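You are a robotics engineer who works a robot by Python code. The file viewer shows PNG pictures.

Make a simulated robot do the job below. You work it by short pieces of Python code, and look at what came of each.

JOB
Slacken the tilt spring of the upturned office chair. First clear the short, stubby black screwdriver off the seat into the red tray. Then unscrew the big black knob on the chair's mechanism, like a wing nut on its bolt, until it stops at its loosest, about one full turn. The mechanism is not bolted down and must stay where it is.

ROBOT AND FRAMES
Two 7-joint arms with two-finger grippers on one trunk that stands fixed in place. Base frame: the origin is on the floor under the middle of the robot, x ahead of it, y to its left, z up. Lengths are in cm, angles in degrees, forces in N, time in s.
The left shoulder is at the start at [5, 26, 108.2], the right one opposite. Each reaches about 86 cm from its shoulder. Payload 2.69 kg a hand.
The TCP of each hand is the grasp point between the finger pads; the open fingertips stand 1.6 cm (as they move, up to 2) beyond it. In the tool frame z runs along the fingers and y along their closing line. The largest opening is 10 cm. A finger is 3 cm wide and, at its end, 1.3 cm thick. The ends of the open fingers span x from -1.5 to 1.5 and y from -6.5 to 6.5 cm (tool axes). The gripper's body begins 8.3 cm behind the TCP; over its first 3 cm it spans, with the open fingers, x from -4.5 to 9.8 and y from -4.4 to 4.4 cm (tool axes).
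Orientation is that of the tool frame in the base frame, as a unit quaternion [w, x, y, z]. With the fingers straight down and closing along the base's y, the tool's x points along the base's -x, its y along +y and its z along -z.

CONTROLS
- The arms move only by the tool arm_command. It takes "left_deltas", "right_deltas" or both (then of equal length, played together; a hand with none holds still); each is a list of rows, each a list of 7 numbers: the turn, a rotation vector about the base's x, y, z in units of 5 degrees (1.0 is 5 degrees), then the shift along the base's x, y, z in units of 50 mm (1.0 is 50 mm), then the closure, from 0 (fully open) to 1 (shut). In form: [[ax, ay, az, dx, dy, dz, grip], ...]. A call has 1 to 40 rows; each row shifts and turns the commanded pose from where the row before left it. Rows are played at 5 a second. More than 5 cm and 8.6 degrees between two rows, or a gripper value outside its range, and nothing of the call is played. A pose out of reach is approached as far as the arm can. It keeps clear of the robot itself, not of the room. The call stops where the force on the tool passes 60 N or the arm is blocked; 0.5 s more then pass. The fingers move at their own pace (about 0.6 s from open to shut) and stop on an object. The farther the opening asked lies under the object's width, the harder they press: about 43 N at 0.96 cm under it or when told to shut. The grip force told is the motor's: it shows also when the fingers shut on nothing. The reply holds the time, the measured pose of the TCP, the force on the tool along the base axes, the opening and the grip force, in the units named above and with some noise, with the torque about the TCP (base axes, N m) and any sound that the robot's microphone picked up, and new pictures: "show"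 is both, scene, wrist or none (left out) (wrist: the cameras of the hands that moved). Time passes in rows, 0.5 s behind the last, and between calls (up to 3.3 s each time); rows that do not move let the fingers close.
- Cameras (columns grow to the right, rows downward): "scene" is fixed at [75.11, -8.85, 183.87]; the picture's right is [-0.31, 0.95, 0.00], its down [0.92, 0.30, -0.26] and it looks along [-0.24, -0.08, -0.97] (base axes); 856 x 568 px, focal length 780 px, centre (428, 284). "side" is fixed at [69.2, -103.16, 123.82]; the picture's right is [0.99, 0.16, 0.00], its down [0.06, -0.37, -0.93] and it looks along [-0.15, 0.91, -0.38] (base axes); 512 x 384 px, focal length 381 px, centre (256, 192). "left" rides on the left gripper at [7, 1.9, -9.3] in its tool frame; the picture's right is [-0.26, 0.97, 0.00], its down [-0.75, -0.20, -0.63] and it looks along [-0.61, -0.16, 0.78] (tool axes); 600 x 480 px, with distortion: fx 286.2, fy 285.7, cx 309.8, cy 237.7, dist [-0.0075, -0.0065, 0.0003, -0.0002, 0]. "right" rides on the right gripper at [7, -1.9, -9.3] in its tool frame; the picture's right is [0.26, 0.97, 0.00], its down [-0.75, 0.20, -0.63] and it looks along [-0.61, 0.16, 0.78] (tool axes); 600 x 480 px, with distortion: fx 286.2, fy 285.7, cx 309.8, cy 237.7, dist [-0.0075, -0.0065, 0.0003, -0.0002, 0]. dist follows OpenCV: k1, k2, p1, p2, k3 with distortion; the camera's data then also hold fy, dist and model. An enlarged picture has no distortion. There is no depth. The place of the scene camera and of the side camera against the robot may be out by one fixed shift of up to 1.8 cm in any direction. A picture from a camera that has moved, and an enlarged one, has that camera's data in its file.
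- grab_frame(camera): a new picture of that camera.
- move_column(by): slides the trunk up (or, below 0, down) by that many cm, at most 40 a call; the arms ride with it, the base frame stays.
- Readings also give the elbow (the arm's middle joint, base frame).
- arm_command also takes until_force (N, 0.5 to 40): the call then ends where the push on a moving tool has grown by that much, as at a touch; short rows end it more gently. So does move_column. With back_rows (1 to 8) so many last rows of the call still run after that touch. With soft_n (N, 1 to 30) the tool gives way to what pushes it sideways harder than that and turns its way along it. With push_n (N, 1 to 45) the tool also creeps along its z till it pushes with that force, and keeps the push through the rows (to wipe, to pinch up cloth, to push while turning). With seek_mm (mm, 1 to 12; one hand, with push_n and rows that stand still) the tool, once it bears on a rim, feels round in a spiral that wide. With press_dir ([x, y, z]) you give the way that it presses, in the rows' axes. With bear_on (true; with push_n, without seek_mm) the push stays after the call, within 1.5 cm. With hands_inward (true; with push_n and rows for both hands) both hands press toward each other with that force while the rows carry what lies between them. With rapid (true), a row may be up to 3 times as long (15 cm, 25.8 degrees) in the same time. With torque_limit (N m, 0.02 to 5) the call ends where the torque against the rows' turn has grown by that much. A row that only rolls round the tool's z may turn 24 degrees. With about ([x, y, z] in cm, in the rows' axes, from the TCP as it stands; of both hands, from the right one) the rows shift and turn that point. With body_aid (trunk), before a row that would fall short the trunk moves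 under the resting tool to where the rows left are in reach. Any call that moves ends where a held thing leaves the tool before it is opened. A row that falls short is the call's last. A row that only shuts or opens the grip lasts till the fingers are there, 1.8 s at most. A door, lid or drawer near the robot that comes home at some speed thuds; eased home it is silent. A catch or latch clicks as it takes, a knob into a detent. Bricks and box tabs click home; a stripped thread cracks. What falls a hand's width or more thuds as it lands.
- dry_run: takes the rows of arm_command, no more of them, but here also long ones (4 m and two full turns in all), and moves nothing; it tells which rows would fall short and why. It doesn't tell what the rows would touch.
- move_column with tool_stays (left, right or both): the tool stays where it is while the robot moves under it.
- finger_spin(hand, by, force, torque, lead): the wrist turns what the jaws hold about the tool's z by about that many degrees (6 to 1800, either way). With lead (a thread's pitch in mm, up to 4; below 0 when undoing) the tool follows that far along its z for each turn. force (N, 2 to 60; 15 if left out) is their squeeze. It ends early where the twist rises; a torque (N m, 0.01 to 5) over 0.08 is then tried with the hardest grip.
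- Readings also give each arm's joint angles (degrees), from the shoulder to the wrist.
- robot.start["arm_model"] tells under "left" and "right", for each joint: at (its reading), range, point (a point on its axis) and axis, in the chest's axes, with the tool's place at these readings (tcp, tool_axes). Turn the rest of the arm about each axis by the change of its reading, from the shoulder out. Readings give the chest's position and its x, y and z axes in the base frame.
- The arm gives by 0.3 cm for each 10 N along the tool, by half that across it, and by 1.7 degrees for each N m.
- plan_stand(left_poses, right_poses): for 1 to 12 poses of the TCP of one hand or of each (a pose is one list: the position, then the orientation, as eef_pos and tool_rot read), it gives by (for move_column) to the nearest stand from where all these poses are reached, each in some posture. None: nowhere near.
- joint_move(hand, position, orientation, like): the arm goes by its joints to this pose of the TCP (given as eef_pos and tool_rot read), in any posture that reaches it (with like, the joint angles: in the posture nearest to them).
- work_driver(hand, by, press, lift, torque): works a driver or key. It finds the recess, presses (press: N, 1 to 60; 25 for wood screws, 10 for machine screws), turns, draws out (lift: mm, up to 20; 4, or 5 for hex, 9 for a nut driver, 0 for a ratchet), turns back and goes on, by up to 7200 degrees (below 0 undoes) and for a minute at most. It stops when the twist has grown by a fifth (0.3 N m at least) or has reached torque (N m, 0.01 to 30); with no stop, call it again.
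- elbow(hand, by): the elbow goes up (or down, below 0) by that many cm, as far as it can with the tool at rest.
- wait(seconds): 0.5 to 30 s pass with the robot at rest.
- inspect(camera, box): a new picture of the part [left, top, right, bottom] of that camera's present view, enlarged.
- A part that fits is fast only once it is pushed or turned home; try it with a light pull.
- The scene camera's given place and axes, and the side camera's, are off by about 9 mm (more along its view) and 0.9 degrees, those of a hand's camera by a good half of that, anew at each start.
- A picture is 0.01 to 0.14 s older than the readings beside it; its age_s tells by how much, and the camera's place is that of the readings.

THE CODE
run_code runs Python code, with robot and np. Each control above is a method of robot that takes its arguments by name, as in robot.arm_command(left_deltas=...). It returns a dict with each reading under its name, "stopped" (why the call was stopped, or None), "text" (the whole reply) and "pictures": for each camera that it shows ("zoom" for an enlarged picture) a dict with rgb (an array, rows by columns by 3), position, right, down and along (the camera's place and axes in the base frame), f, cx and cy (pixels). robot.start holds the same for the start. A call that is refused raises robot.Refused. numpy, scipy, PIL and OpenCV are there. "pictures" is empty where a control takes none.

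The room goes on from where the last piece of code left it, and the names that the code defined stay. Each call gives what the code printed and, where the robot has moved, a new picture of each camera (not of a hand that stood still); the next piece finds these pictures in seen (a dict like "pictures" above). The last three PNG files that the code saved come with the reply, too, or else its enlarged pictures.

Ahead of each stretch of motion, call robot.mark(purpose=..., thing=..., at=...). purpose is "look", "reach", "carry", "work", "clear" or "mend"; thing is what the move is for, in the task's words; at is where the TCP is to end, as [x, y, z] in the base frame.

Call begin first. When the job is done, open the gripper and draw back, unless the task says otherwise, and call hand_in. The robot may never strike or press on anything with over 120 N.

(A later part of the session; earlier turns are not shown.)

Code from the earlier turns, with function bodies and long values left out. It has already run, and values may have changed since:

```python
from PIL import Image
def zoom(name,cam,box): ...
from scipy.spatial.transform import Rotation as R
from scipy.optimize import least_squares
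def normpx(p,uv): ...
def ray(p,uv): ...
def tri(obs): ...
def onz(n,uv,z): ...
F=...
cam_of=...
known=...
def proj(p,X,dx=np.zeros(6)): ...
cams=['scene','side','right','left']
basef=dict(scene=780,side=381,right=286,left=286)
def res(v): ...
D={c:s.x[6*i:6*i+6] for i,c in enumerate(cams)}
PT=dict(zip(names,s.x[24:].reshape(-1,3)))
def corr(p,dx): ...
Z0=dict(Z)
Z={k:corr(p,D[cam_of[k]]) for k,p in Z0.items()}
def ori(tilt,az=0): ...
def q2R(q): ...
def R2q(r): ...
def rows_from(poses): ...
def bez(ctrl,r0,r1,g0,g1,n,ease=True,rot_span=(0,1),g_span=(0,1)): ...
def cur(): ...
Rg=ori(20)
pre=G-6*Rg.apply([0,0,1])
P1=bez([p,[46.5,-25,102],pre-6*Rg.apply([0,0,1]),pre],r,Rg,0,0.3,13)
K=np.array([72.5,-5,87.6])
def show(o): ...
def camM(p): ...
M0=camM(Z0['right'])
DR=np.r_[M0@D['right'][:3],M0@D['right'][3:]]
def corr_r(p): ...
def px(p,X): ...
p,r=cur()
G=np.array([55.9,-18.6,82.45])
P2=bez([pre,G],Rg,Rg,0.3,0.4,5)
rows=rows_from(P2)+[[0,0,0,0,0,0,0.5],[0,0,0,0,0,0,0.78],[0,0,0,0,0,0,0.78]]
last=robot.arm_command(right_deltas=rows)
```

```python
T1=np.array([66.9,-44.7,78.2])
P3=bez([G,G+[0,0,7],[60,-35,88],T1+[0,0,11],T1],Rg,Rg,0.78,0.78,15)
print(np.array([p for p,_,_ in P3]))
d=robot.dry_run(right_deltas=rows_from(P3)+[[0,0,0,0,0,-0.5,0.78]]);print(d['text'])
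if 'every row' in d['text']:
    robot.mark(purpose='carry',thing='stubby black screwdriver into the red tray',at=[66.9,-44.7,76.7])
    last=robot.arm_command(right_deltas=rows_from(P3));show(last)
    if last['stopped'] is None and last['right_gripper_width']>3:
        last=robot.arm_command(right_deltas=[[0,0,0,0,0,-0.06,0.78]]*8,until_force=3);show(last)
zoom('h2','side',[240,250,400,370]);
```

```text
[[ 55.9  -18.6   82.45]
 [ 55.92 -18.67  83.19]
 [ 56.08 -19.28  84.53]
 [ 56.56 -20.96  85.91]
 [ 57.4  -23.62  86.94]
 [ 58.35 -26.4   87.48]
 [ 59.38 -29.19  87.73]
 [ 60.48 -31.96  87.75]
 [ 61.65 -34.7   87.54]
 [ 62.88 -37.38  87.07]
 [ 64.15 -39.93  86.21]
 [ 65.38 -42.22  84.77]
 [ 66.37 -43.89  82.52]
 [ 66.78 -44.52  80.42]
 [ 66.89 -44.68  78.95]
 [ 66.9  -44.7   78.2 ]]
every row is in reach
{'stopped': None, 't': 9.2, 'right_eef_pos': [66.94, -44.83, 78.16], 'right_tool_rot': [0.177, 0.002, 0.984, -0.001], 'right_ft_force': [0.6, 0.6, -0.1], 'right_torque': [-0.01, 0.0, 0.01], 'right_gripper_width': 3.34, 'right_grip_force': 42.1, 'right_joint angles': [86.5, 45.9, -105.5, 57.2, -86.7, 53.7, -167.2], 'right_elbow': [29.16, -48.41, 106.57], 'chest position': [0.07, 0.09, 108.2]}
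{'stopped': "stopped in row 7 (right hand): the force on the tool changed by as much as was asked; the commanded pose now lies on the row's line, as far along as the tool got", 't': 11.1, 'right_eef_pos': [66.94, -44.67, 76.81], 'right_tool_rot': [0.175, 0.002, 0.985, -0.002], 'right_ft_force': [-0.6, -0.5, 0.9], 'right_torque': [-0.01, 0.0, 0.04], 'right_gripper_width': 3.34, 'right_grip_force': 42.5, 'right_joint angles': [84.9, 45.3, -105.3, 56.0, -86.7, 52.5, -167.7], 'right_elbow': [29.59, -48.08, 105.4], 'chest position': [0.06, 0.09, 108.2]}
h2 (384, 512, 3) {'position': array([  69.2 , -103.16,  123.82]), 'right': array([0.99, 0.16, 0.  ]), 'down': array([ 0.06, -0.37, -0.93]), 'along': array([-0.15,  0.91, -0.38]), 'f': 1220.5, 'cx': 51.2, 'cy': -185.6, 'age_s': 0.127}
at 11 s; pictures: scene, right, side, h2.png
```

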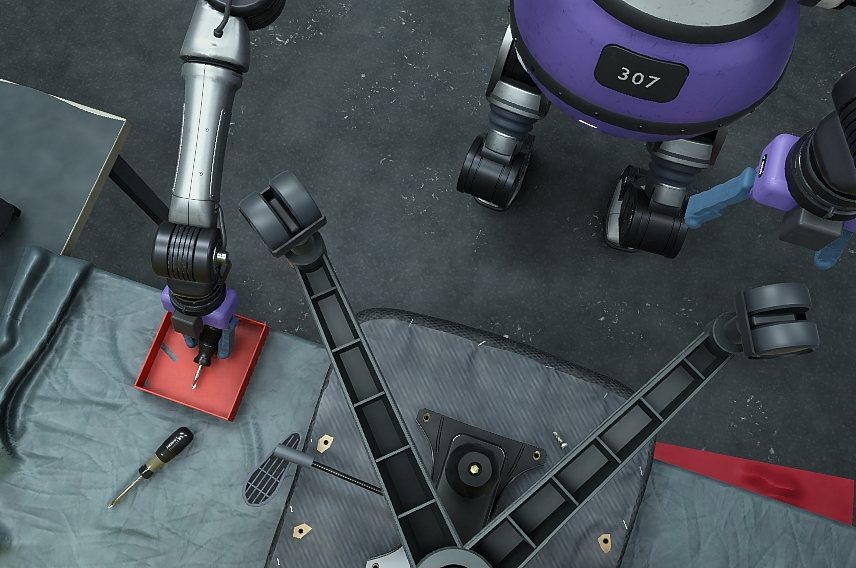

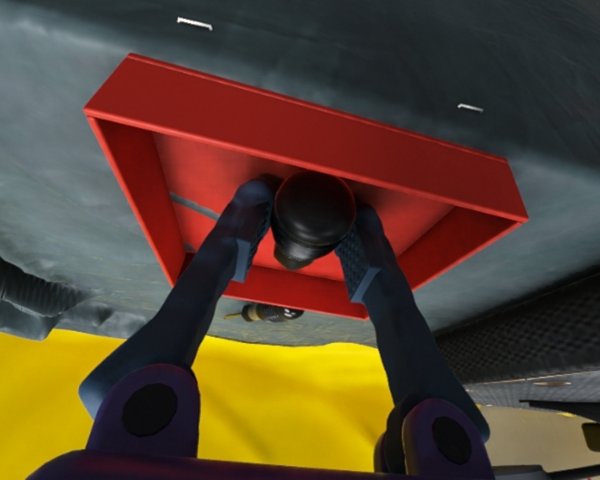

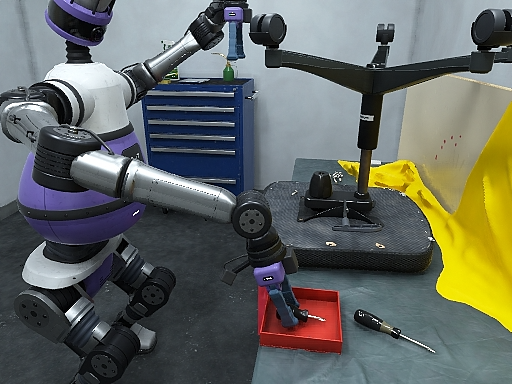

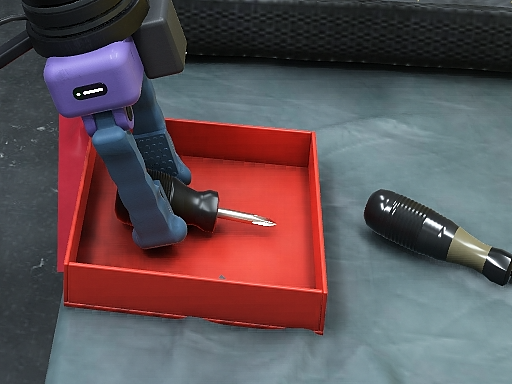

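```python
AM=robot.start['arm_model']['right']
def fk(q,chest=np.array([0.07,0.09,108.2])):
    Rm=np.eye(3);t=np.zeros(3);pts=[]
    for i in range(7):
        a=np.array(AM['axis'][i]);c=np.array(AM['point'][i])
        pts.append(Rm@c+t+chest)
        Ri=R.from_rotvec(a/np.linalg.norm(a)*np.radians(q[i]-AM['at'][i])).as_matrix()
        t=Rm@(c-Ri@c)+t;Rm=Rm@Ri
    return Rm@np.array(AM['tcp'])+t+chest,R.from_matrix(Rm@np.array(AM['tool_axes']).T),pts
rng=np.array(AM['range'])
def ik(p,r,q0,chest=np.array([0.07,0.09,108.2])):
    q0=np.clip(q0,rng[:,0]+.1,rng[:,1]-.1)
    def f(q):
        a,b,_=fk(q,chest);return np.r_[a-p,(b*r.inv()).as_rotvec(degrees=True)*.3,(q-q0)*.002]
    s=least_squares(f,q0,bounds=(rng[:,0],rng[:,1]));return s.x,np.linalg.norm(s.fun[:6])
q=np.array(last['right_joint angles']);print(fk(q)[0])
for t in(45,55,62):
    print('tilt',t);qq=q.copy()
    for az in(20,0,-20,-30,-35,-40,-20,20,50,60,65,70,75):
        qq,e=ik(K,ori(t,az),qq);pts=fk(qq)[2];print(az,qq.round(0),round(e,2),pts[3].round(0),pts[5].round(0))
zoom('o','right',[200,150,420,326]);
```

```text
[ 67.05 -44.72  76.8 ]
tilt 45
20 [  89.   16. -100.   67. -118.   44. -134.] 0.0 [ 37. -33. 107.] [ 59. -10. 102.]
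0 [  90.    9. -102.   64. -128.   58. -109.] 0.0 [ 38. -29. 108.] [ 58.  -5. 102.]
-20 [  89.   -0. -102.   53. -129.   70.  -95.] 0.0 [ 38. -24. 107.] [ 59.  -0. 102.]
-30 [  89.   -6. -102.   43. -128.   76.  -91.] 0.0 [ 38. -20. 107.] [ 60.   2. 102.]
-35 [  88.  -10. -102.   36. -127.   78.  -90.] 0.0 [ 37. -18. 107.] [ 61.   3. 102.]
-40 [  87.  -15. -102.   26. -127.   79.  -91.] 0.0 [ 36. -15. 106.] [ 61.   4. 102.]
-20 [  89.   -0. -102.   53. -129.   71.  -95.] 0.0 [ 38. -24. 107.] [ 59.  -0. 102.]
20 [  89.   16. -100.   67. -118.   44. -134.] 0.0 [ 37. -33. 107.] [ 59. -10. 102.]
50 [  93.   19. -108.   67.  -90.   29. -172.] 2.7 [ 37. -35. 109.] [ 60. -14. 101.]
60 [  97.   20. -116.   70.  -90.   22. -172.] 5.09 [ 37. -35. 111.] [ 59. -14. 101.]
65 [  99.   19. -120.   72.  -90.   17. -172.] 6.25 [ 37. -35. 112.] [ 58. -15. 100.]
70 [ 101.   18. -126.   73.  -90.   12. -172.] 7.38 [ 37. -35. 113.] [ 58. -15. 100.]
75 [ 104.   17. -132.   74.  -90.    6. -172.] 8.46 [ 36. -34. 115.] [ 57. -15.  99.]
tilt 55
20 [  81.   20.  -90.   73. -140.   43. -125.] 0.0 [ 36. -35. 103.] [ 57. -11.  99.]
0 [  80.   12.  -90.   70. -151.   61. -105.] 0.0 [ 37. -31. 103.] [56. -5. 99.]
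-20 [  80.    2.  -90.   58. -153.   76.  -93.] 0.0 [ 38. -25. 103.] [57.  1. 99.]
-30 [  80.   -5.  -89.   48. -153.   81.  -89.] 0.0 [ 37. -21. 103.] [58.  3. 99.]
-35 [  80.   -9.  -89.   40. -153.   83.  -88.] 0.0 [ 37. -19. 103.] [59.  5. 99.]
-40 [  80.  -15.  -89.   31. -153.   83.  -87.] 0.0 [ 36. -16. 103.] [60.  6. 99.]
-20 [  80.    2.  -90.   58. -153.   76.  -93.] 0.0 [ 38. -25. 103.] [57.  1. 99.]
20 [  82.   20.  -93.   73. -139.   42. -123.] 0.0 [ 36. -35. 104.] [ 57. -11.  99.]
50 [  92.   22. -112.   69.  -90.   15. -172.] 2.12 [ 36. -37. 109.] [ 59. -16.  99.]
60 [  96.   21. -119.   72.  -90.    9. -172.] 4.58 [ 36. -36. 111.] [ 58. -16.  98.]
65 [  98.   21. -124.   73.  -90.    4. -172.] 5.78 [ 36. -36. 111.] [ 58. -17.  98.]
70 [  98.    6. -147.   40. -153.  -47.  -92.] 0.01 [ 38. -28. 111.] [ 67. -21.  99.]
75 [  94.    4. -147.   29. -155.  -56.  -92.] 0.0 [ 38. -27. 109.] [ 68. -21.  99.]
tilt 62
20 [  73.   21.  -83.   76. -154.   41. -122.] 0.0 [ 35. -36.  99.] [ 55. -11.  97.]
0 [  75.   13.  -86.   73. -164.   61. -101.] 0.0 [ 37. -32. 100.] [54. -5. 97.]
-20 [  77.    2.  -89.   60. -164.   77.  -90.] 0.0 [ 37. -25. 101.] [55.  1. 97.]
-30 [  77.   -5.  -88.   49. -164.   83.  -87.] 0.0 [ 37. -21. 101.] [57.  4. 97.]
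-35 [  77.  -10.  -88.   42. -164.   84.  -86.] 0.0 [ 36. -18. 101.] [58.  5. 97.]
-40 [  78.  -15.  -88.   32. -164.   84.  -85.] 0.0 [ 36. -15. 102.] [59.  7. 97.]
-20 [  77.    2.  -89.   60. -164.   77.  -90.] 0.0 [ 37. -25. 101.] [55.  1. 97.]
20 [  81.   21.  -95.   76. -153.   38. -111.] 0.0 [ 36. -36. 103.] [ 55. -11.  97.]
50 [  98.   18. -129.   64. -157.  -12.  -94.] 0.0 [ 37. -35. 112.] [ 61. -19.  97.]
60 [  97.   16. -131.   54. -159.  -27.  -94.] 0.0 [ 37. -33. 111.] [ 63. -21.  97.]
65 [  95.   14. -132.   48. -161.  -36.  -95.] 0.0 [ 37. -32. 110.] [ 65. -21.  97.]
70 [  93.   11. -132.   41. -162.  -45.  -95.] 0.0 [ 38. -31. 109.] [ 66. -22.  97.]
75 [  90.    8. -132.   30. -163.  -55.  -95.] 0.0 [ 38. -29. 107.] [ 68. -22.  97.]
o (479, 600, 3) {'position': array([ 57.12, -46.7 ,  83.28]), 'right': array([-0.24,  0.97, -0.09]), 'down': array([0.49, 0.2 , 0.85]), 'along': array([ 0.84,  0.16, -0.52]), 'f': 775.2, 'cx': 299.2, 'cy': 238.5, 'age_s': 0.123}
at 11 s; pictures: o.png
```

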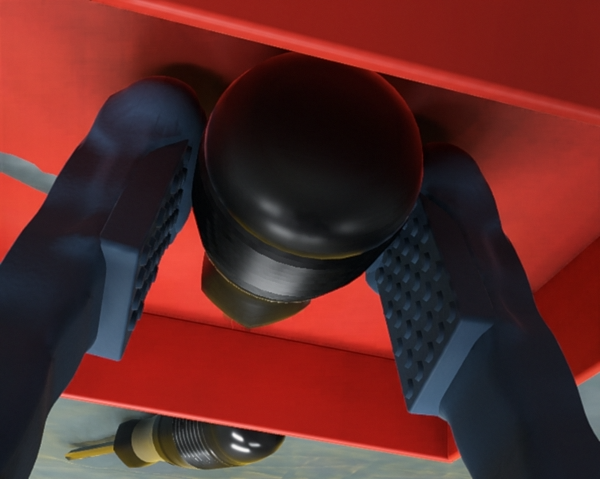

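```python
p,r=cur();Z['o']=corr_r(Z['o'])
def intool(n,uv,x,p,r):
    o,d=ray(Z[n],uv);o=r.inv().apply(o-p);d=r.inv().apply(d);return o+d*(x-o[0])/d[0]
for uv,x in[((188,140),1.1),((139,253),1.1),((121,358),-1.1),((421,198),1.1),((457,318),1.1),((409,411),-1.1),((376,270),-1.1)]: print(uv,intool('o',uv,x,p,r))
def orit(t,az): return ori(t,az)*R.from_euler('z',180,degrees=True)
def path_to_knob(p,t,az0,Kp,n=30,back=5.5):
    Rk=orit(t,az0);zk=Rk.apply([0,0,1]);preK=Kp-back*zk
    P=bez([p,p+[-3,0,20],[60,-25,93],preK-9*zk,preK],Rg,Rg,0.45,0.05,n,g_span=(0.5,0.9))
    R1=ori(t,0);out=[]
    for i,(pp,_,g) in enumerate(P):
        a=np.clip((i-3)/(n-3),0,1)
        out.append((pp,ori(20+(t-20)*a,az0*a)*R.from_euler('z',180*a,degrees=True),g))
    return out
for t in(40,45,50):
    for az0,az1 in((-30,65),(-35,70)):
        P=path_to_knob(p,t,az0,K)
        PP=P[::2]+[(K,orit(t,az0),0.05)]+[(K,orit(t,a),0.05) for a in np.arange(az0+5,az1+1,5)]
        print(t,az0,az1,len(P[::2]),len(PP)-1,robot.dry_run(right_deltas=rows_from(PP))['text'])
qq=q.copy()
for pp,rr,g in path_to_knob(p,47,-30,K)+[(K,orit(47,a),0) for a in range(-30,71,10)]:
    qq,e=ik(pp,rr,qq);pts=fk(qq)[2];print(pp.round(1),qq.round(0),round(e,2),pts[3].round(0),pts[5].round(1),(pp+rr.apply([9.8,-1.9,-9])).round(0))
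```

```text
(188, 140) [ 1.1  -1.94 -0.59]
(139, 253) [ 1.1  -2.2  -3.12]
(121, 358) [-1.1  -2.21 -2.8 ]
(421, 198) [ 1.1   1.5  -0.71]
(457, 318) [ 1.1   1.68 -3.13]
(409, 411) [-1.1   1.9  -2.81]
(376, 270) [-1.1   1.62  0.14]
40 -30 65 16 35 every row is in reach
40 -35 70 16 37 every row is in reach
45 -30 65 16 35 every row is in reach
45 -35 70 16 37 every row is in reach
50 -30 65 16 35 every row is in reach
50 -35 70 16 37 every row is in reach
[ 66.9 -44.7  76.8] [  85.   45. -105.   56.  -87.   53. -168.] 0.0 [ 29. -48. 106.] [ 59.9 -44.7  96.1] [ 55. -47.  82.]
[ 66.9 -44.7  77.3] [  86.   46. -105.   57.  -87.   53. -168.] 0.0 [ 29. -48. 106.] [ 59.8 -44.7  96.6] [ 55. -47.  82.]
[ 66.7 -44.6  78.3] [  87.   47. -105.   58.  -87.   54. -167.] 0.0 [ 29. -49. 106.] [ 59.7 -44.6  97.6] [ 54. -47.  83.]
[ 66.4 -44.5  79.8] [  88.   48. -105.   61.  -88.   56. -166.] 0.0 [ 29. -49. 107.] [ 59.4 -44.5  99.1] [ 54. -46.  85.]
[ 66.1 -44.1  81.8] [  91.   49. -106.   65.  -89.   57. -155.] 0.0 [ 28. -50. 108.] [ 58.7 -44.  100.9] [ 54. -45.  87.]
[ 65.7 -43.5  83.7] [  93.   51. -106.   69.  -91.   58. -145.] 0.0 [ 27. -50. 109.] [ 58.  -43.2 102.7] [ 53. -43.  88.]
[ 65.3 -42.6  85.5] [  95.   52. -106.   73.  -93.   59. -134.] 0.0 [ 27. -51. 110.] [ 57.3 -42.1 104.3] [ 53. -40.  90.]
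[ 64.8 -41.4  87.1] [  97.   53. -106.   76.  -95.   60. -122.] 0.0 [ 26. -51. 110.] [ 56.5 -40.7 105.8] [ 53. -38.  91.]
[ 64.4 -39.9  88.5] [  99.   53. -106.   80.  -98.   62. -111.] 0.0 [ 26. -51. 111.] [ 55.8 -39.1 107. ] [ 53. -35.  93.]
[ 64.1 -38.3  89.6] [ 100.   53. -105.   83. -100.   63.  -99.] 0.0 [ 26. -51. 111.] [ 55.1 -37.3 108.1] [ 53. -32.  94.]
[ 63.7 -36.6  90.6] [ 101.   52. -105.   86. -102.   64.  -88.] 0.0 [ 27. -51. 112.] [ 54.5 -35.3 108.9] [ 53. -29.  95.]
[ 63.5 -34.7  91.4] [ 102.   51. -105.   88. -104.   66.  -76.] 0.0 [ 27. -50. 112.] [ 54.  -33.2 109.5] [ 54. -26.  96.]
[ 63.2 -32.8  92.1] [ 102.   50. -104.   90. -106.   67.  -65.] 0.0 [ 28. -50. 112.] [ 53.5 -31.1 110. ] [ 55. -24.  97.]
[ 63.1 -30.8  92.6] [ 102.   48. -103.   92. -108.   69.  -54.] 0.0 [ 28. -49. 113.] [ 53.  -28.9 110.4] [ 55. -21.  98.]
[ 62.9 -28.8  93.1] [ 102.   46. -103.   93. -110.   70.  -42.] 0.0 [ 29. -48. 113.] [ 52.6 -26.6 110.7] [ 56. -18.  98.]
[ 62.9 -26.8  93.5] [ 102.   43. -102.   94. -111.   72.  -32.] 0.0 [ 30. -47. 113.] [ 52.3 -24.3 110.9] [ 57. -16.  99.]
[ 62.8 -24.8  93.8] [ 102.   41. -101.   94. -113.   74.  -21.] 0.0 [ 31. -46. 113.] [ 52. -22. 111.] [ 58. -14. 100.]
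[ 62.8 -22.8  94. ] [ 101.   38. -100.   94. -115.   76.  -11.] 0.0 [ 32. -45. 113.] [ 51.8 -19.7 111. ] [ 60. -12. 101.]
[ 62.9 -20.8  94.2] [ 101.   35. -100.   94. -116.   78.   -1.] 0.0 [ 33. -43. 113.] [ 51.6 -17.4 111. ] [ 61. -10. 102.]
[ 63.  -18.7  94.4] [ 100.   32.  -99.   93. -117.   80.    9.] 0.0 [ 34. -42. 113.] [ 51.5 -15.1 111. ] [ 62.  -8. 102.]
[ 63.1 -16.7  94.5] [  99.   29.  -98.   91. -119.   82.   18.] 0.0 [ 35. -40. 113.] [ 51.4 -12.7 110.9] [ 63.  -6. 103.]
[ 63.3 -14.7  94.6] [  98.   25.  -97.   89. -120.   83.   27.] 0.0 [ 36. -38. 112.] [ 51.5 -10.4 110.8] [ 64.  -5. 104.]
[ 63.6 -12.6  94.6] [  98.   21.  -96.   87. -122.   85.   36.] 0.0 [ 36. -36. 112.] [ 51.6  -8.  110.6] [ 65.  -3. 104.]
[ 63.9 -10.6  94.6] [  97.   18.  -96.   84. -123.   87.   44.] 0.0 [ 37. -34. 112.] [ 51.7  -5.7 110.3] [ 66.  -2. 105.]
[64.4 -8.6 94.5] [  96.   14.  -95.   81. -125.   88.   52.] 0.0 [ 37. -32. 111.] [ 52.   -3.3 110. ] [ 66.  -1. 105.]
[65.  -6.7 94.3] [  95.   10.  -94.   76. -127.   89.   59.] 0.0 [ 38. -30. 111.] [ 52.5  -1.  109.6] [ 67.  -0. 106.]
[65.7 -4.8 94. ] [  93.    6.  -94.   71. -129.   89.   66.] 0.0 [ 38. -27. 110.] [ 53.1   1.2 109. ] [ 68.   1. 106.]
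[66.9 -3.3 93.3] [  92.    1.  -94.   65. -131.   88.   72.] 0.0 [ 38. -25. 109.] [ 54.1   3.1 108. ] [ 69.   1. 106.]
[67.9 -2.7 92.4] [  91.   -1.  -94.   60. -133.   87.   78.] 0.0 [ 38. -23. 108.] [ 55.1   4.  106.9] [ 70.   1. 105.]
[68.7 -2.8 91.7] [  89.   -3.  -93.   57. -135.   87.   85.] 0.0 [ 38. -22. 108.] [ 55.8   4.3 105.9] [ 70.  -0. 105.]
[69.  -3.  91.4] [  88.   -4.  -93.   55. -137.   87.   92.] 0.0 [ 38. -22. 107.] [ 56.    4.5 105.3] [ 70.  -1. 105.]
[72.5 -5.  87.6] [  85.   -6.  -94.   44. -138.   78.   88.] 0.0 [ 38. -21. 105.] [ 59.5   2.5 101.6] [ 74.  -3. 101.]
[72.5 -5.  87.6] [  85.    1.  -95.   54. -138.   74.   84.] 0.0 [ 38. -24. 105.] [ 58.4   0.1 101.6] [ 73.  -3. 101.]
[72.5 -5.  87.6] [  85.    6.  -95.   61. -137.   67.   78.] 0.0 [ 38. -27. 105.] [ 57.7  -2.4 101.6] [ 73.  -3. 101.]
[72.5 -5.  87.6] [  85.   11.  -95.   65. -136.   60.   70.] 0.0 [ 38. -30. 105.] [ 57.5  -5.  101.6] [ 73.  -3. 101.]
[72.5 -5.  87.6] [  85.   14.  -94.   68. -132.   53.   60.] 0.0 [ 37. -32. 105.] [ 57.7  -7.6 101.6] [ 72.  -3. 101.]
[72.5 -5.  87.6] [  85.   17.  -94.   68. -125.   46.   46.] 0.0 [ 37. -34. 105.] [ 58.4 -10.1 101.6] [ 72.  -3. 101.]
[72.5 -5.  87.6] [  84.   19.  -92.   67. -114.   41.   28.] 0.0 [ 37. -35. 105.] [ 59.5 -12.5 101.6] [ 72.  -3. 101.]
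[72.5 -5.  87.6] [  82.   20.  -87.   63. -101.   40.    5.] 0.0 [ 36. -35. 104.] [ 61.  -14.6 101.6] [ 71.  -3. 101.]
[72.5 -5.  87.6] [ 79.  19. -80.  57. -89.  44. -18.] 0.0 [ 36. -35. 102.] [ 62.9 -16.5 101.6] [ 71.  -4. 101.]
[72.5 -5.  87.6] [ 77.  16. -74.  49. -80.  51. -38.] 0.0 [ 37. -33. 102.] [ 65.  -18.  101.6] [ 71.  -4. 101.]
[72.5 -5.  87.6] [ 78.  11. -69.  36. -74.  60. -57.] 0.0 [ 37. -30. 102.] [ 67.4 -19.1 101.6] [ 71.  -4. 101.]
at 11 s; pictures: scene, side
```

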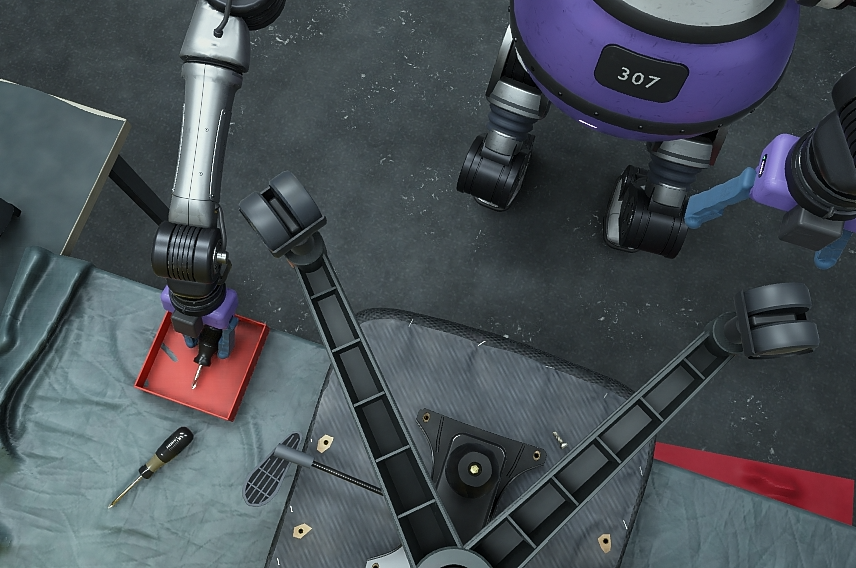

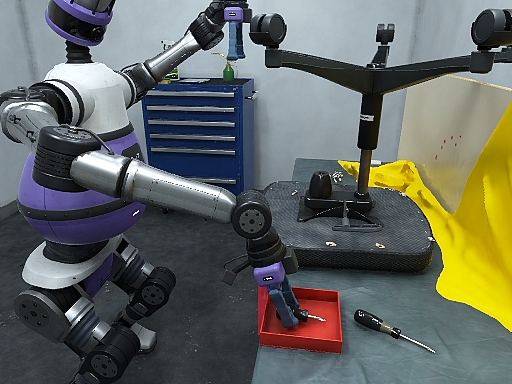

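```python
n_=np.cross(np.array([61-83,-25.4+5.3,0]),[0,0,1]);n_=n_/np.linalg.norm(n_)
for uv in[(78,123),(96,121),(150,139),(200,155),(240,168)]:
    o,d=ray(Z['g'],uv);print('leg underside',o+d*((np.array([83,-5.3,0])-o)@n_)/(d@n_))
TILT=47;AZ0=-32;AZ1=66
def path_to_knob(p,t,az0,Kp,n=31,back=5.0):
    Rk=orit(t,az0);zk=Rk.apply([0,0,1]);preK=Kp-back*zk
    P=bez([p,p+[-3,0,19],[62,-25,87],preK-8*zk-[0,0,4],preK],Rg,Rg,0.45,0.1,n,g_span=(0.45,0.85))
    w=np.r_[0,0,0,.5,np.ones(n-6),.8,.4];A=np.r_[0,np.cumsum(w)]/w.sum()
    return [(pp,ori(20+(t-20)*a,az0*a)*R.from_euler('z',180*a,degrees=True),g) for (pp,_,g),a in zip(P,A)]
P4=path_to_knob(p,TILT,AZ0,K)
qq=q.copy()
for pp,rr,g in P4:
    qq,e=ik(pp,rr,qq);pts=fk(qq)[2];h=(1-g)*5
    tips=np.array([pp+rr.apply([x,s*y,z]) for x in(-1.5,1.5) for s in(-1,1) for y in(h,h+1.5) for z in(2,0,-3)])
    dk=np.linalg.norm(tips[:,:2]-K[:2],axis=1).min()
    print(pp.round(1),round(g,2),'wrist',pts[5].round(1),'tip z',tips[:,2].min().round(1),'to knob axis',dk.round(1))
rows=rows_from(P4);print(max(np.linalg.norm(r_[:3]) for r_ in rows)*5)
print(robot.dry_run(right_deltas=rows)['text'])
```

```text
leg underside [ 60.98 -25.42 118.99]
leg underside [ 62.78 -23.77 119.11]
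leg underside [ 68.74 -18.33 116.84]
leg underside [ 75.   -12.61 114.52]
leg underside [ 80.63  -7.47 112.42]
[ 66.9 -44.7  76.8] 0.45 wrist [ 59.9 -44.7  96.1] tip z 74.4 to knob axis 35.6
[ 66.9 -44.7  77.3] 0.45 wrist [ 59.9 -44.7  96.5] tip z 74.9 to knob axis 35.6
[ 66.7 -44.6  78.2] 0.45 wrist [ 59.7 -44.6  97.4] tip z 75.8 to knob axis 35.6
[ 66.5 -44.5  79.5] 0.45 wrist [ 59.5 -44.5  98.8] tip z 77.1 to knob axis 35.5
[ 66.1 -44.1  81.3] 0.45 wrist [ 59.  -44.1 100.5] tip z 78.8 to knob axis 35.2
[ 65.8 -43.5  83. ] 0.45 wrist [ 58.3 -43.3 102.1] tip z 80.3 to knob axis 34.7
[ 65.4 -42.6  84.6] 0.45 wrist [ 57.6 -42.2 103.5] tip z 81.7 to knob axis 33.7
[ 65.1 -41.3  85.9] 0.45 wrist [ 56.9 -40.7 104.7] tip z 82.8 to knob axis 32.5
[ 64.8 -39.9  86.9] 0.45 wrist [ 56.3 -39.1 105.6] tip z 83.7 to knob axis 31.1
[ 64.5 -38.2  87.8] 0.45 wrist [ 55.7 -37.2 106.3] tip z 84.3 to knob axis 29.7
[ 64.3 -36.5  88.4] 0.45 wrist [ 55.2 -35.3 106.7] tip z 84.8 to knob axis 28.3
[ 64.1 -34.7  88.9] 0.45 wrist [ 54.8 -33.3 107. ] tip z 85.1 to knob axis 26.8
[ 64.  -32.9  89.2] 0.45 wrist [ 54.4 -31.2 107.2] tip z 85.4 to knob axis 25.4
[ 63.9 -31.1  89.5] 0.45 wrist [ 54.  -29.1 107.3] tip z 85.6 to knob axis 24.1
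[ 63.9 -29.3  89.7] 0.45 wrist [ 53.7 -27.  107.4] tip z 85.7 to knob axis 22.8
[ 63.8 -27.5  89.9] 0.42 wrist [ 53.4 -24.9 107.4] tip z 85.8 to knob axis 21.5
[ 63.8 -25.6  90.1] 0.39 wrist [ 53.2 -22.8 107.3] tip z 85.8 to knob axis 20.2
[ 63.9 -23.8  90.2] 0.36 wrist [ 53.  -20.6 107.2] tip z 85.9 to knob axis 19.0
[ 63.9 -21.9  90.3] 0.33 wrist [ 52.8 -18.5 107.1] tip z 85.8 to knob axis 17.4
[ 64.  -20.1  90.4] 0.3 wrist [ 52.7 -16.3 107. ] tip z 85.7 to knob axis 15.4
[ 64.1 -18.3  90.4] 0.27 wrist [ 52.6 -14.1 106.9] tip z 85.6 to knob axis 13.3
[ 64.3 -16.4  90.5] 0.23 wrist [ 52.6 -11.9 106.8] tip z 85.6 to knob axis 11.2
[ 64.5 -14.6  90.6] 0.2 wrist [ 52.6  -9.8 106.6] tip z 85.7 to knob axis 9.3
[ 64.7 -12.8  90.7] 0.17 wrist [ 52.7  -7.6 106.5] tip z 85.8 to knob axis 7.5
[ 65.  -10.9  90.8] 0.14 wrist [ 52.8  -5.4 106.3] tip z 86.0 to knob axis 6.1
[65.3 -9.1 90.9] 0.11 wrist [ 53.   -3.2 106.2] tip z 86.3 to knob axis 4.9
[65.8 -7.3 91. ] 0.1 wrist [ 53.4  -1.  106.1] tip z 86.7 to knob axis 4.2
[66.3 -5.6 91.1] 0.1 wrist [ 53.8   1.1 105.9] tip z 87.2 to knob axis 4.2
[67.1 -3.9 91.2] 0.1 wrist [ 54.6   3.1 105.8] tip z 87.7 to knob axis 4.7
[68.1 -3.  91.2] 0.1 wrist [ 55.5   4.5 105.5] tip z 88.2 to knob axis 5.0
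[69.  -2.9 91.1] 0.1 wrist [ 56.3   4.9 105.2] tip z 88.4 to knob axis 4.7
[69.4 -3.1 91. ] 0.1 wrist [ 56.7   4.9 105. ] tip z 88.5 to knob axis 4.6
7.936731367517815
every row is in reach
at 11 s; pictures: scene, side
```

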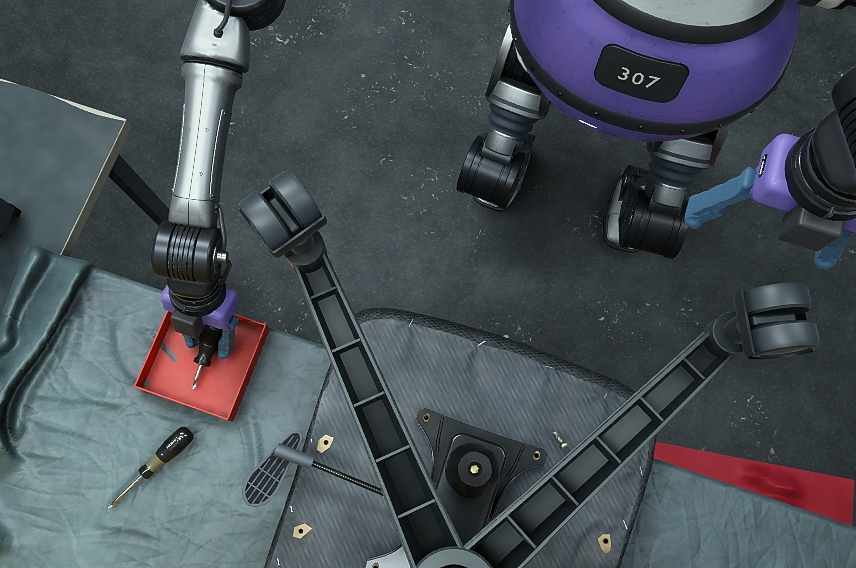

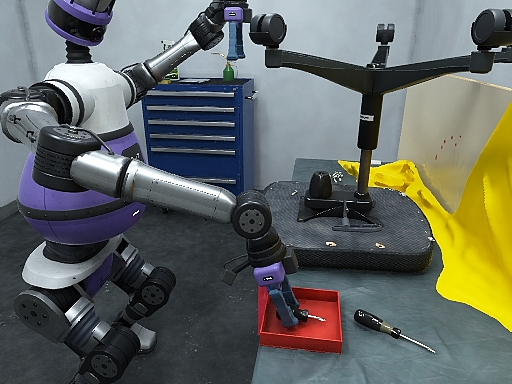

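```python
P4=path_to_knob(p,TILT,AZ0,K,back=6.5)
rows=rows_from(P4);d=robot.dry_run(right_deltas=rows);print(d['text'])
assert 'every row' in d['text']
robot.mark(purpose='clear',thing='stubby black screwdriver in the red tray',at=[float(x) for x in p])
last=robot.arm_command(right_deltas=[[0,0,0,0,0,0,0.45]]);show(last)
assert last['right_gripper_width']>4.8
robot.mark(purpose='reach',thing='big black knob',at=[float(x) for x in K])
last=robot.arm_command(right_deltas=rows);print(last['text'])
zoom('p','right',[190,60,430,252]);zoom('q','side',[230,110,390,230]);
```

```text
every row is in reach
{'stopped': None, 't': 11.8, 'right_eef_pos': [67.01, -44.77, 76.8], 'right_tool_rot': [0.175, 0.002, 0.985, -0.002], 'right_ft_force': [-0.2, -0.8, 0.0], 'right_mean force': [-0.14, -0.26, -0.07], 'right_torque': [0.0, -0.03, 0.02], 'right_gripper_width': 5.49, 'right_grip_force': 0.1, 'right_joint angles': [85.0, 45.4, -105.4, 56.2, -86.8, 52.5, -167.4], 'right_elbow': [29.59, -48.08, 105.4], 'chest position': [0.07, 0.09, 108.2]}
t: 18.5
left_eef_pos: [46.49, 10.9, 120.1]
left_tool_rot: [0.0, -0.001, 1.0, 0.0]
left_ft_force: [0.3, 0.2, 0.3]
left_torque: [-0.04, 0.01, 0.02]
left_gripper_width: 9.99
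left_grip_force: 0.1
left_joint angles: [124.2, 19.7, -83.6, 73.0, -62.2, 114.9, -118.5]
left_elbow: [31.3, 35.12, 126.32]
right_eef_pos: [68.52, -2.65, 91.97]
right_tool_rot: [0.109, 0.881, -0.254, 0.385]
right_ft_force: [-0.2, -0.1, -0.3]
right_torque: [0.03, 0.0, 0.01]
right_gripper_width: 8.9
right_grip_force: 0.0
right_joint angles: [88.0, -5.0, -90.9, 54.1, -138.3, 89.6, 92.3]
right_elbow: [37.84, -21.33, 107.09]
right joints allow a turn about the tool's z of: [90.0, -270.0]
trunk travel left (down, up): [-14.0, 18.2]
chest position: [0.07, 0.09, 108.22]
chest axes: [[1.0, 0.0, 0.0], [0.0, 1.0, 0.0], [0.0, 0.0, 1.0]]
p (479, 600, 3) {'position': array([ 67.82,   0.11, 103.55]), 'right': array([-0.37, -0.91,  0.19]), 'down': array([-0.93,  0.35, -0.12]), 'along': array([ 0.05, -0.22, -0.97]), 'f': 707.3, 'cx': 299.3, 'cy': 443.1, 'age_s': 0.118}
q (384, 512, 3) {'position': array([  69.2 , -103.16,  123.82]), 'right': array([0.99, 0.16, 0.  ]), 'down': array([ 0.06, -0.37, -0.93]), 'along': array([-0.15,  0.91, -0.38]), 'f': 1220.5, 'cx': 83.2, 'cy': 262.4, 'age_s': 0.122}
at 18 s; pictures: scene, right, side, p.png, q.png
```

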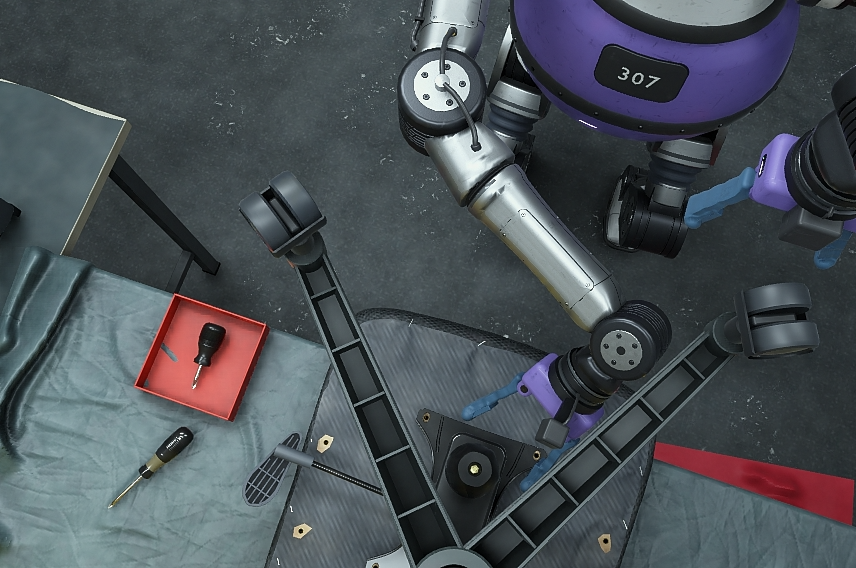

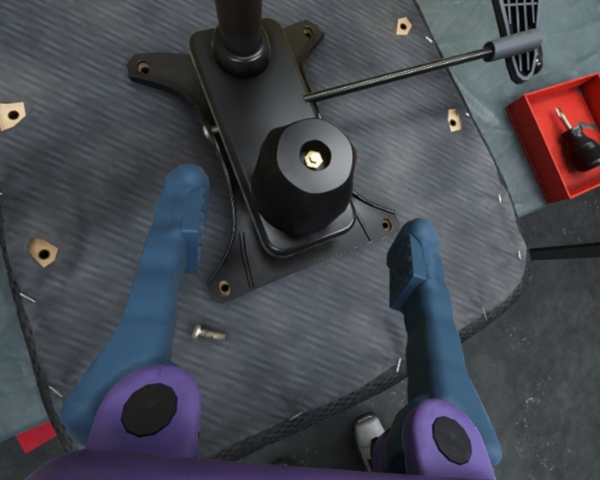

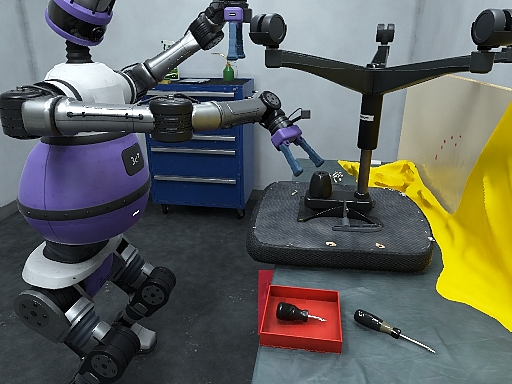

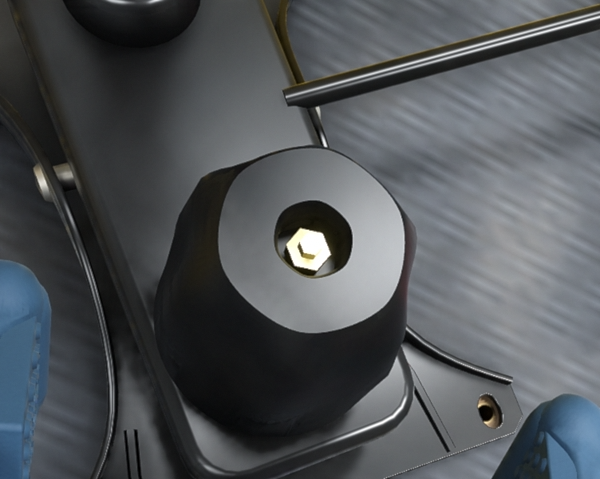

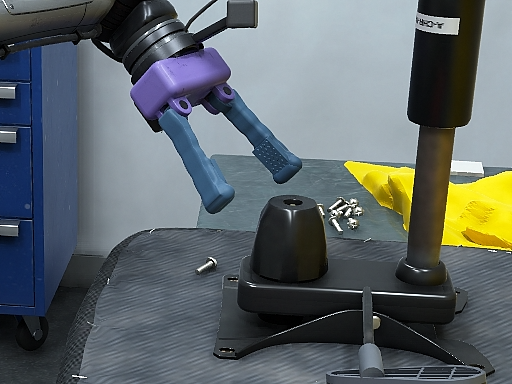

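```python
Z0['p']=Z['p'];Z0['q']=Z['q'];Z0['r2']=seen['right'];Z0['s2']=seen['scene']
cam_of.update(m='right',r1='right',p='right',r2='right',q='side',n='side',s2='scene')
F['tip'].update(m=(253,198));F['h1'].update(m=(371,273),p=(490,411));F['w1'].update(m=(116,289),r2=(453,122));F['w2'].update(m=(131,366),r2=(404.5,26.5))
F['h2'].update(r1=(472,277),r2=(224.5,288));F['h3'].update(r2=(308,32));F['knob'].update(p=(313.5,239))
F['w3'].update(r1=(505,310),r2=(44,255));F['st1'].update(r1=(450,181),r2=(399.5,365));F['st2'].update(r1=(561,212),r2=(296,416));F['screw'].update(r2=(197,331),r1=(514,276))
F.pop('neck',None);F.pop('t_nl',None)
names=list(F)
def corrc(p,d):
    M=camM(p);return corr(p,np.r_[M.T@d[:3],M.T@d[3:]])
def res2(v):
    Dd={c:v[6*i:6*i+6] for i,c in enumerate(cams)};P=v[24:].reshape(-1,3);r=[]
    ZZ={k:corrc(Z0[k],Dd[cam_of[k]]) for k in cam_of}
    for c in cams:
        s=(1.1,0.6) if c in('scene','side') else (0.35,0.35)
        r+=list(Dd[c][:3]/s[0])+list(Dd[c][3:]/s[1])
    for n,X in zip(names,P):
        for z,uv in F[n].items():
            c=cam_of[z];dist=np.linalg.norm(X-ZZ[z]['position']);sg=np.hypot(0.7/basef[c],0.06/dist)
            r+=list((proj(ZZ[z],X)-NP[n,z])/sg)
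    for z,uv,X in known:
        r+=list((proj(ZZ[z],X)-normpx(Z0[z],uv))*80/0.25)
    return np.array(r)
NP={(n,z):np.array(normpx(Z0[z],uv)) for n in F for z,uv in F[n].items()}
s=least_squares(res2,np.concatenate([np.zeros(24)]+[PT[n] for n in names]),loss='soft_l1')
D2={c:s.x[6*i:6*i+6] for i,c in enumerate(cams)};PT2=dict(zip(names,s.x[24:].reshape(-1,3)))
print(D2,np.sqrt(np.mean(s.fun**2)),np.abs(s.fun).max())
for n in names: print(n,PT2[n])
Z={k:corrc(Z0[k],D2[cam_of[k]]) for k in cam_of}
print(onz('p',(313.5,239),PT2['knob'][2]))
for uv in[(154,84),(248,84),(127,150),(267,152),(116,212),(272,218)]:
    o,d=ray(Z['e'],uv);print('e',uv,o+d*(PT2['knob'][1]-o[1])/d[1])
im=Z0['p']['rgb'].astype(float)/255
Image.fromarray((np.clip(im*2.2,0,1)**0.6*255).astype('uint8')[120:460,130:450]).resize((960,1020),Image.BICUBIC).save('pb.png')
im=Z0['f']['rgb'].astype(float)/255
Image.fromarray((np.clip(im*2.6,0,1)**0.8*255).astype('uint8')[100:470,200:570]).resize((925,925),Image.BICUBIC).save('fb.png')
```

```text
{'scene': array([-1.36,  0.61, -0.02, -0.22,  0.2 , -0.31]), 'side': array([-0.05, -0.14, -0.56,  0.16,  0.7 ,  0.41]), 'right': array([ 0.41, -0.2 , -0.65, -0.01, -0.51, -0.  ]), 'left': array([ 0.03, -0.46, -0.13,  0.45,  0.09, -0.09])} 0.6870412634646768 4.360072520102662
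tip [ 62.94 -18.63  80.75]
h1 [ 67.65 -12.52  80.14]
h2 [67.7   2.63 80.24]
knob [72.34 -4.99 90.62]
w1 [ 74.95 -23.93  79.78]
screw [65.37  5.62 80.54]
t_nr [ 62.31 -51.59  76.69]
t_fl [ 76.04 -37.95  76.78]
t_fr [ 76.03 -51.78  76.81]
w2 [ 86.19 -23.04  79.84]
w3 [75.14 13.87 80.06]
st1 [55.86 -8.64 80.  ]
st2 [56.05  1.01 79.99]
h3 [ 87.72 -12.66  79.91]
longtip [ 92.26 -49.38  74.36]
[72.35 -4.97 90.62]
e (154, 84) [70.37 -4.99 90.51]
e (248, 84) [74.26 -4.99 90.7 ]
e (127, 150) [69.4  -4.99 87.49]
e (267, 152) [75.26 -4.99 87.71]
e (116, 212) [69.07 -4.99 84.61]
e (272, 218) [75.68 -4.99 84.71]
at 18 s; pictures: pb.png, fb.png
```

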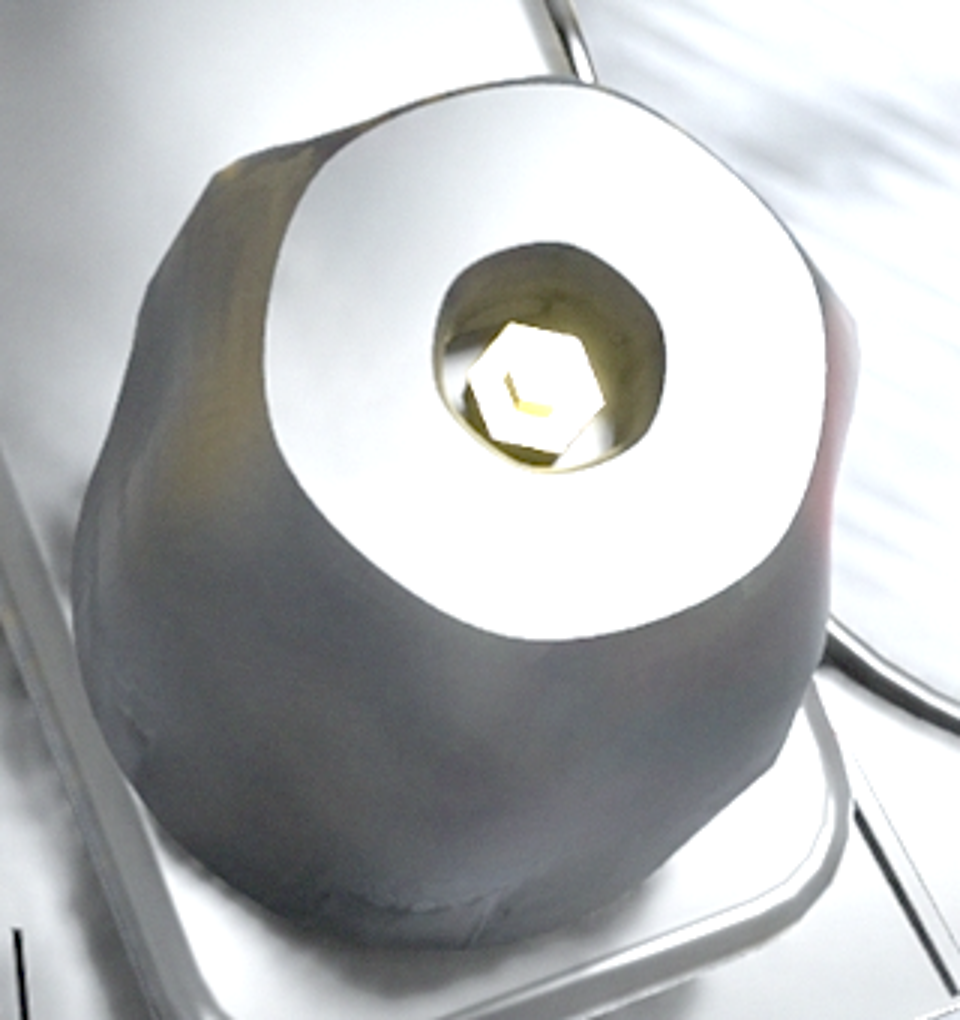

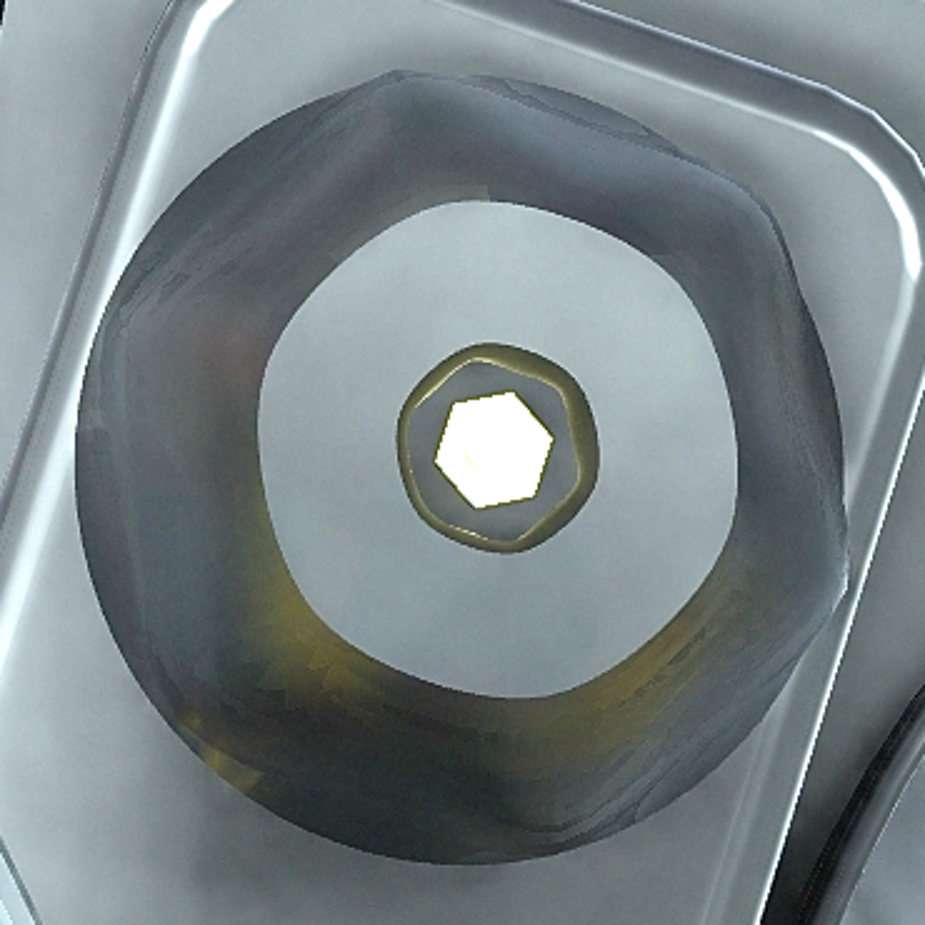

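```python
K=np.array([72.35,-4.98,87.55]);AZ0=-31
pc,rc,_=P4[-1]
P5=bez([pc,K],rc,orit(TILT,AZ0),0.1,0.22,6)
z7=lambda g:[0,0,0,0,0,0,g]
GG=0.49
last=robot.arm_command(right_deltas=rows_from(P5)+[z7(GG),z7(GG),z7(GG)]);show(last)
zoom('p1','right',[190,140,430,332]);zoom('q1','side',[270,140,390,230]);
```

```text
{'stopped': None, 't': 21.0, 'right_eef_pos': [72.38, -5.19, 87.39], 'right_tool_rot': [0.106, 0.884, -0.246, 0.384], 'right_ft_force': [3.3, 1.9, 0.3], 'right_mean force': [2.71, 2.23, 0.32], 'right_torque': [0.03, -0.01, -0.01], 'right_gripper_width': 6.53, 'right_grip_force': 42.9, 'right_joint angles': [84.1, -6.5, -92.7, 42.7, -139.8, 79.1, 87.8], 'right_elbow': [37.69, -20.57, 104.68], 'chest position': [0.09, 0.1, 108.22]}
p1 (479, 600, 3) {'position': array([71.72, -2.45, 99.05]), 'right': array([-0.35, -0.92,  0.19]), 'down': array([-0.94,  0.33, -0.12]), 'along': array([ 0.05, -0.22, -0.98]), 'f': 710.2, 'cx': 299.3, 'cy': 243.6, 'age_s': 0.104}
q1 (384, 512, 3) {'position': array([  69.2 , -103.16,  123.82]), 'right': array([0.99, 0.16, 0.  ]), 'down': array([ 0.06, -0.37, -0.93]), 'along': array([-0.15,  0.91, -0.38]), 'f': 1627.3, 'cx': -59.7, 'cy': 221.9, 'age_s': 0.107}
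at 21 s; pictures: scene, right, side, p1.png, q1.png
```

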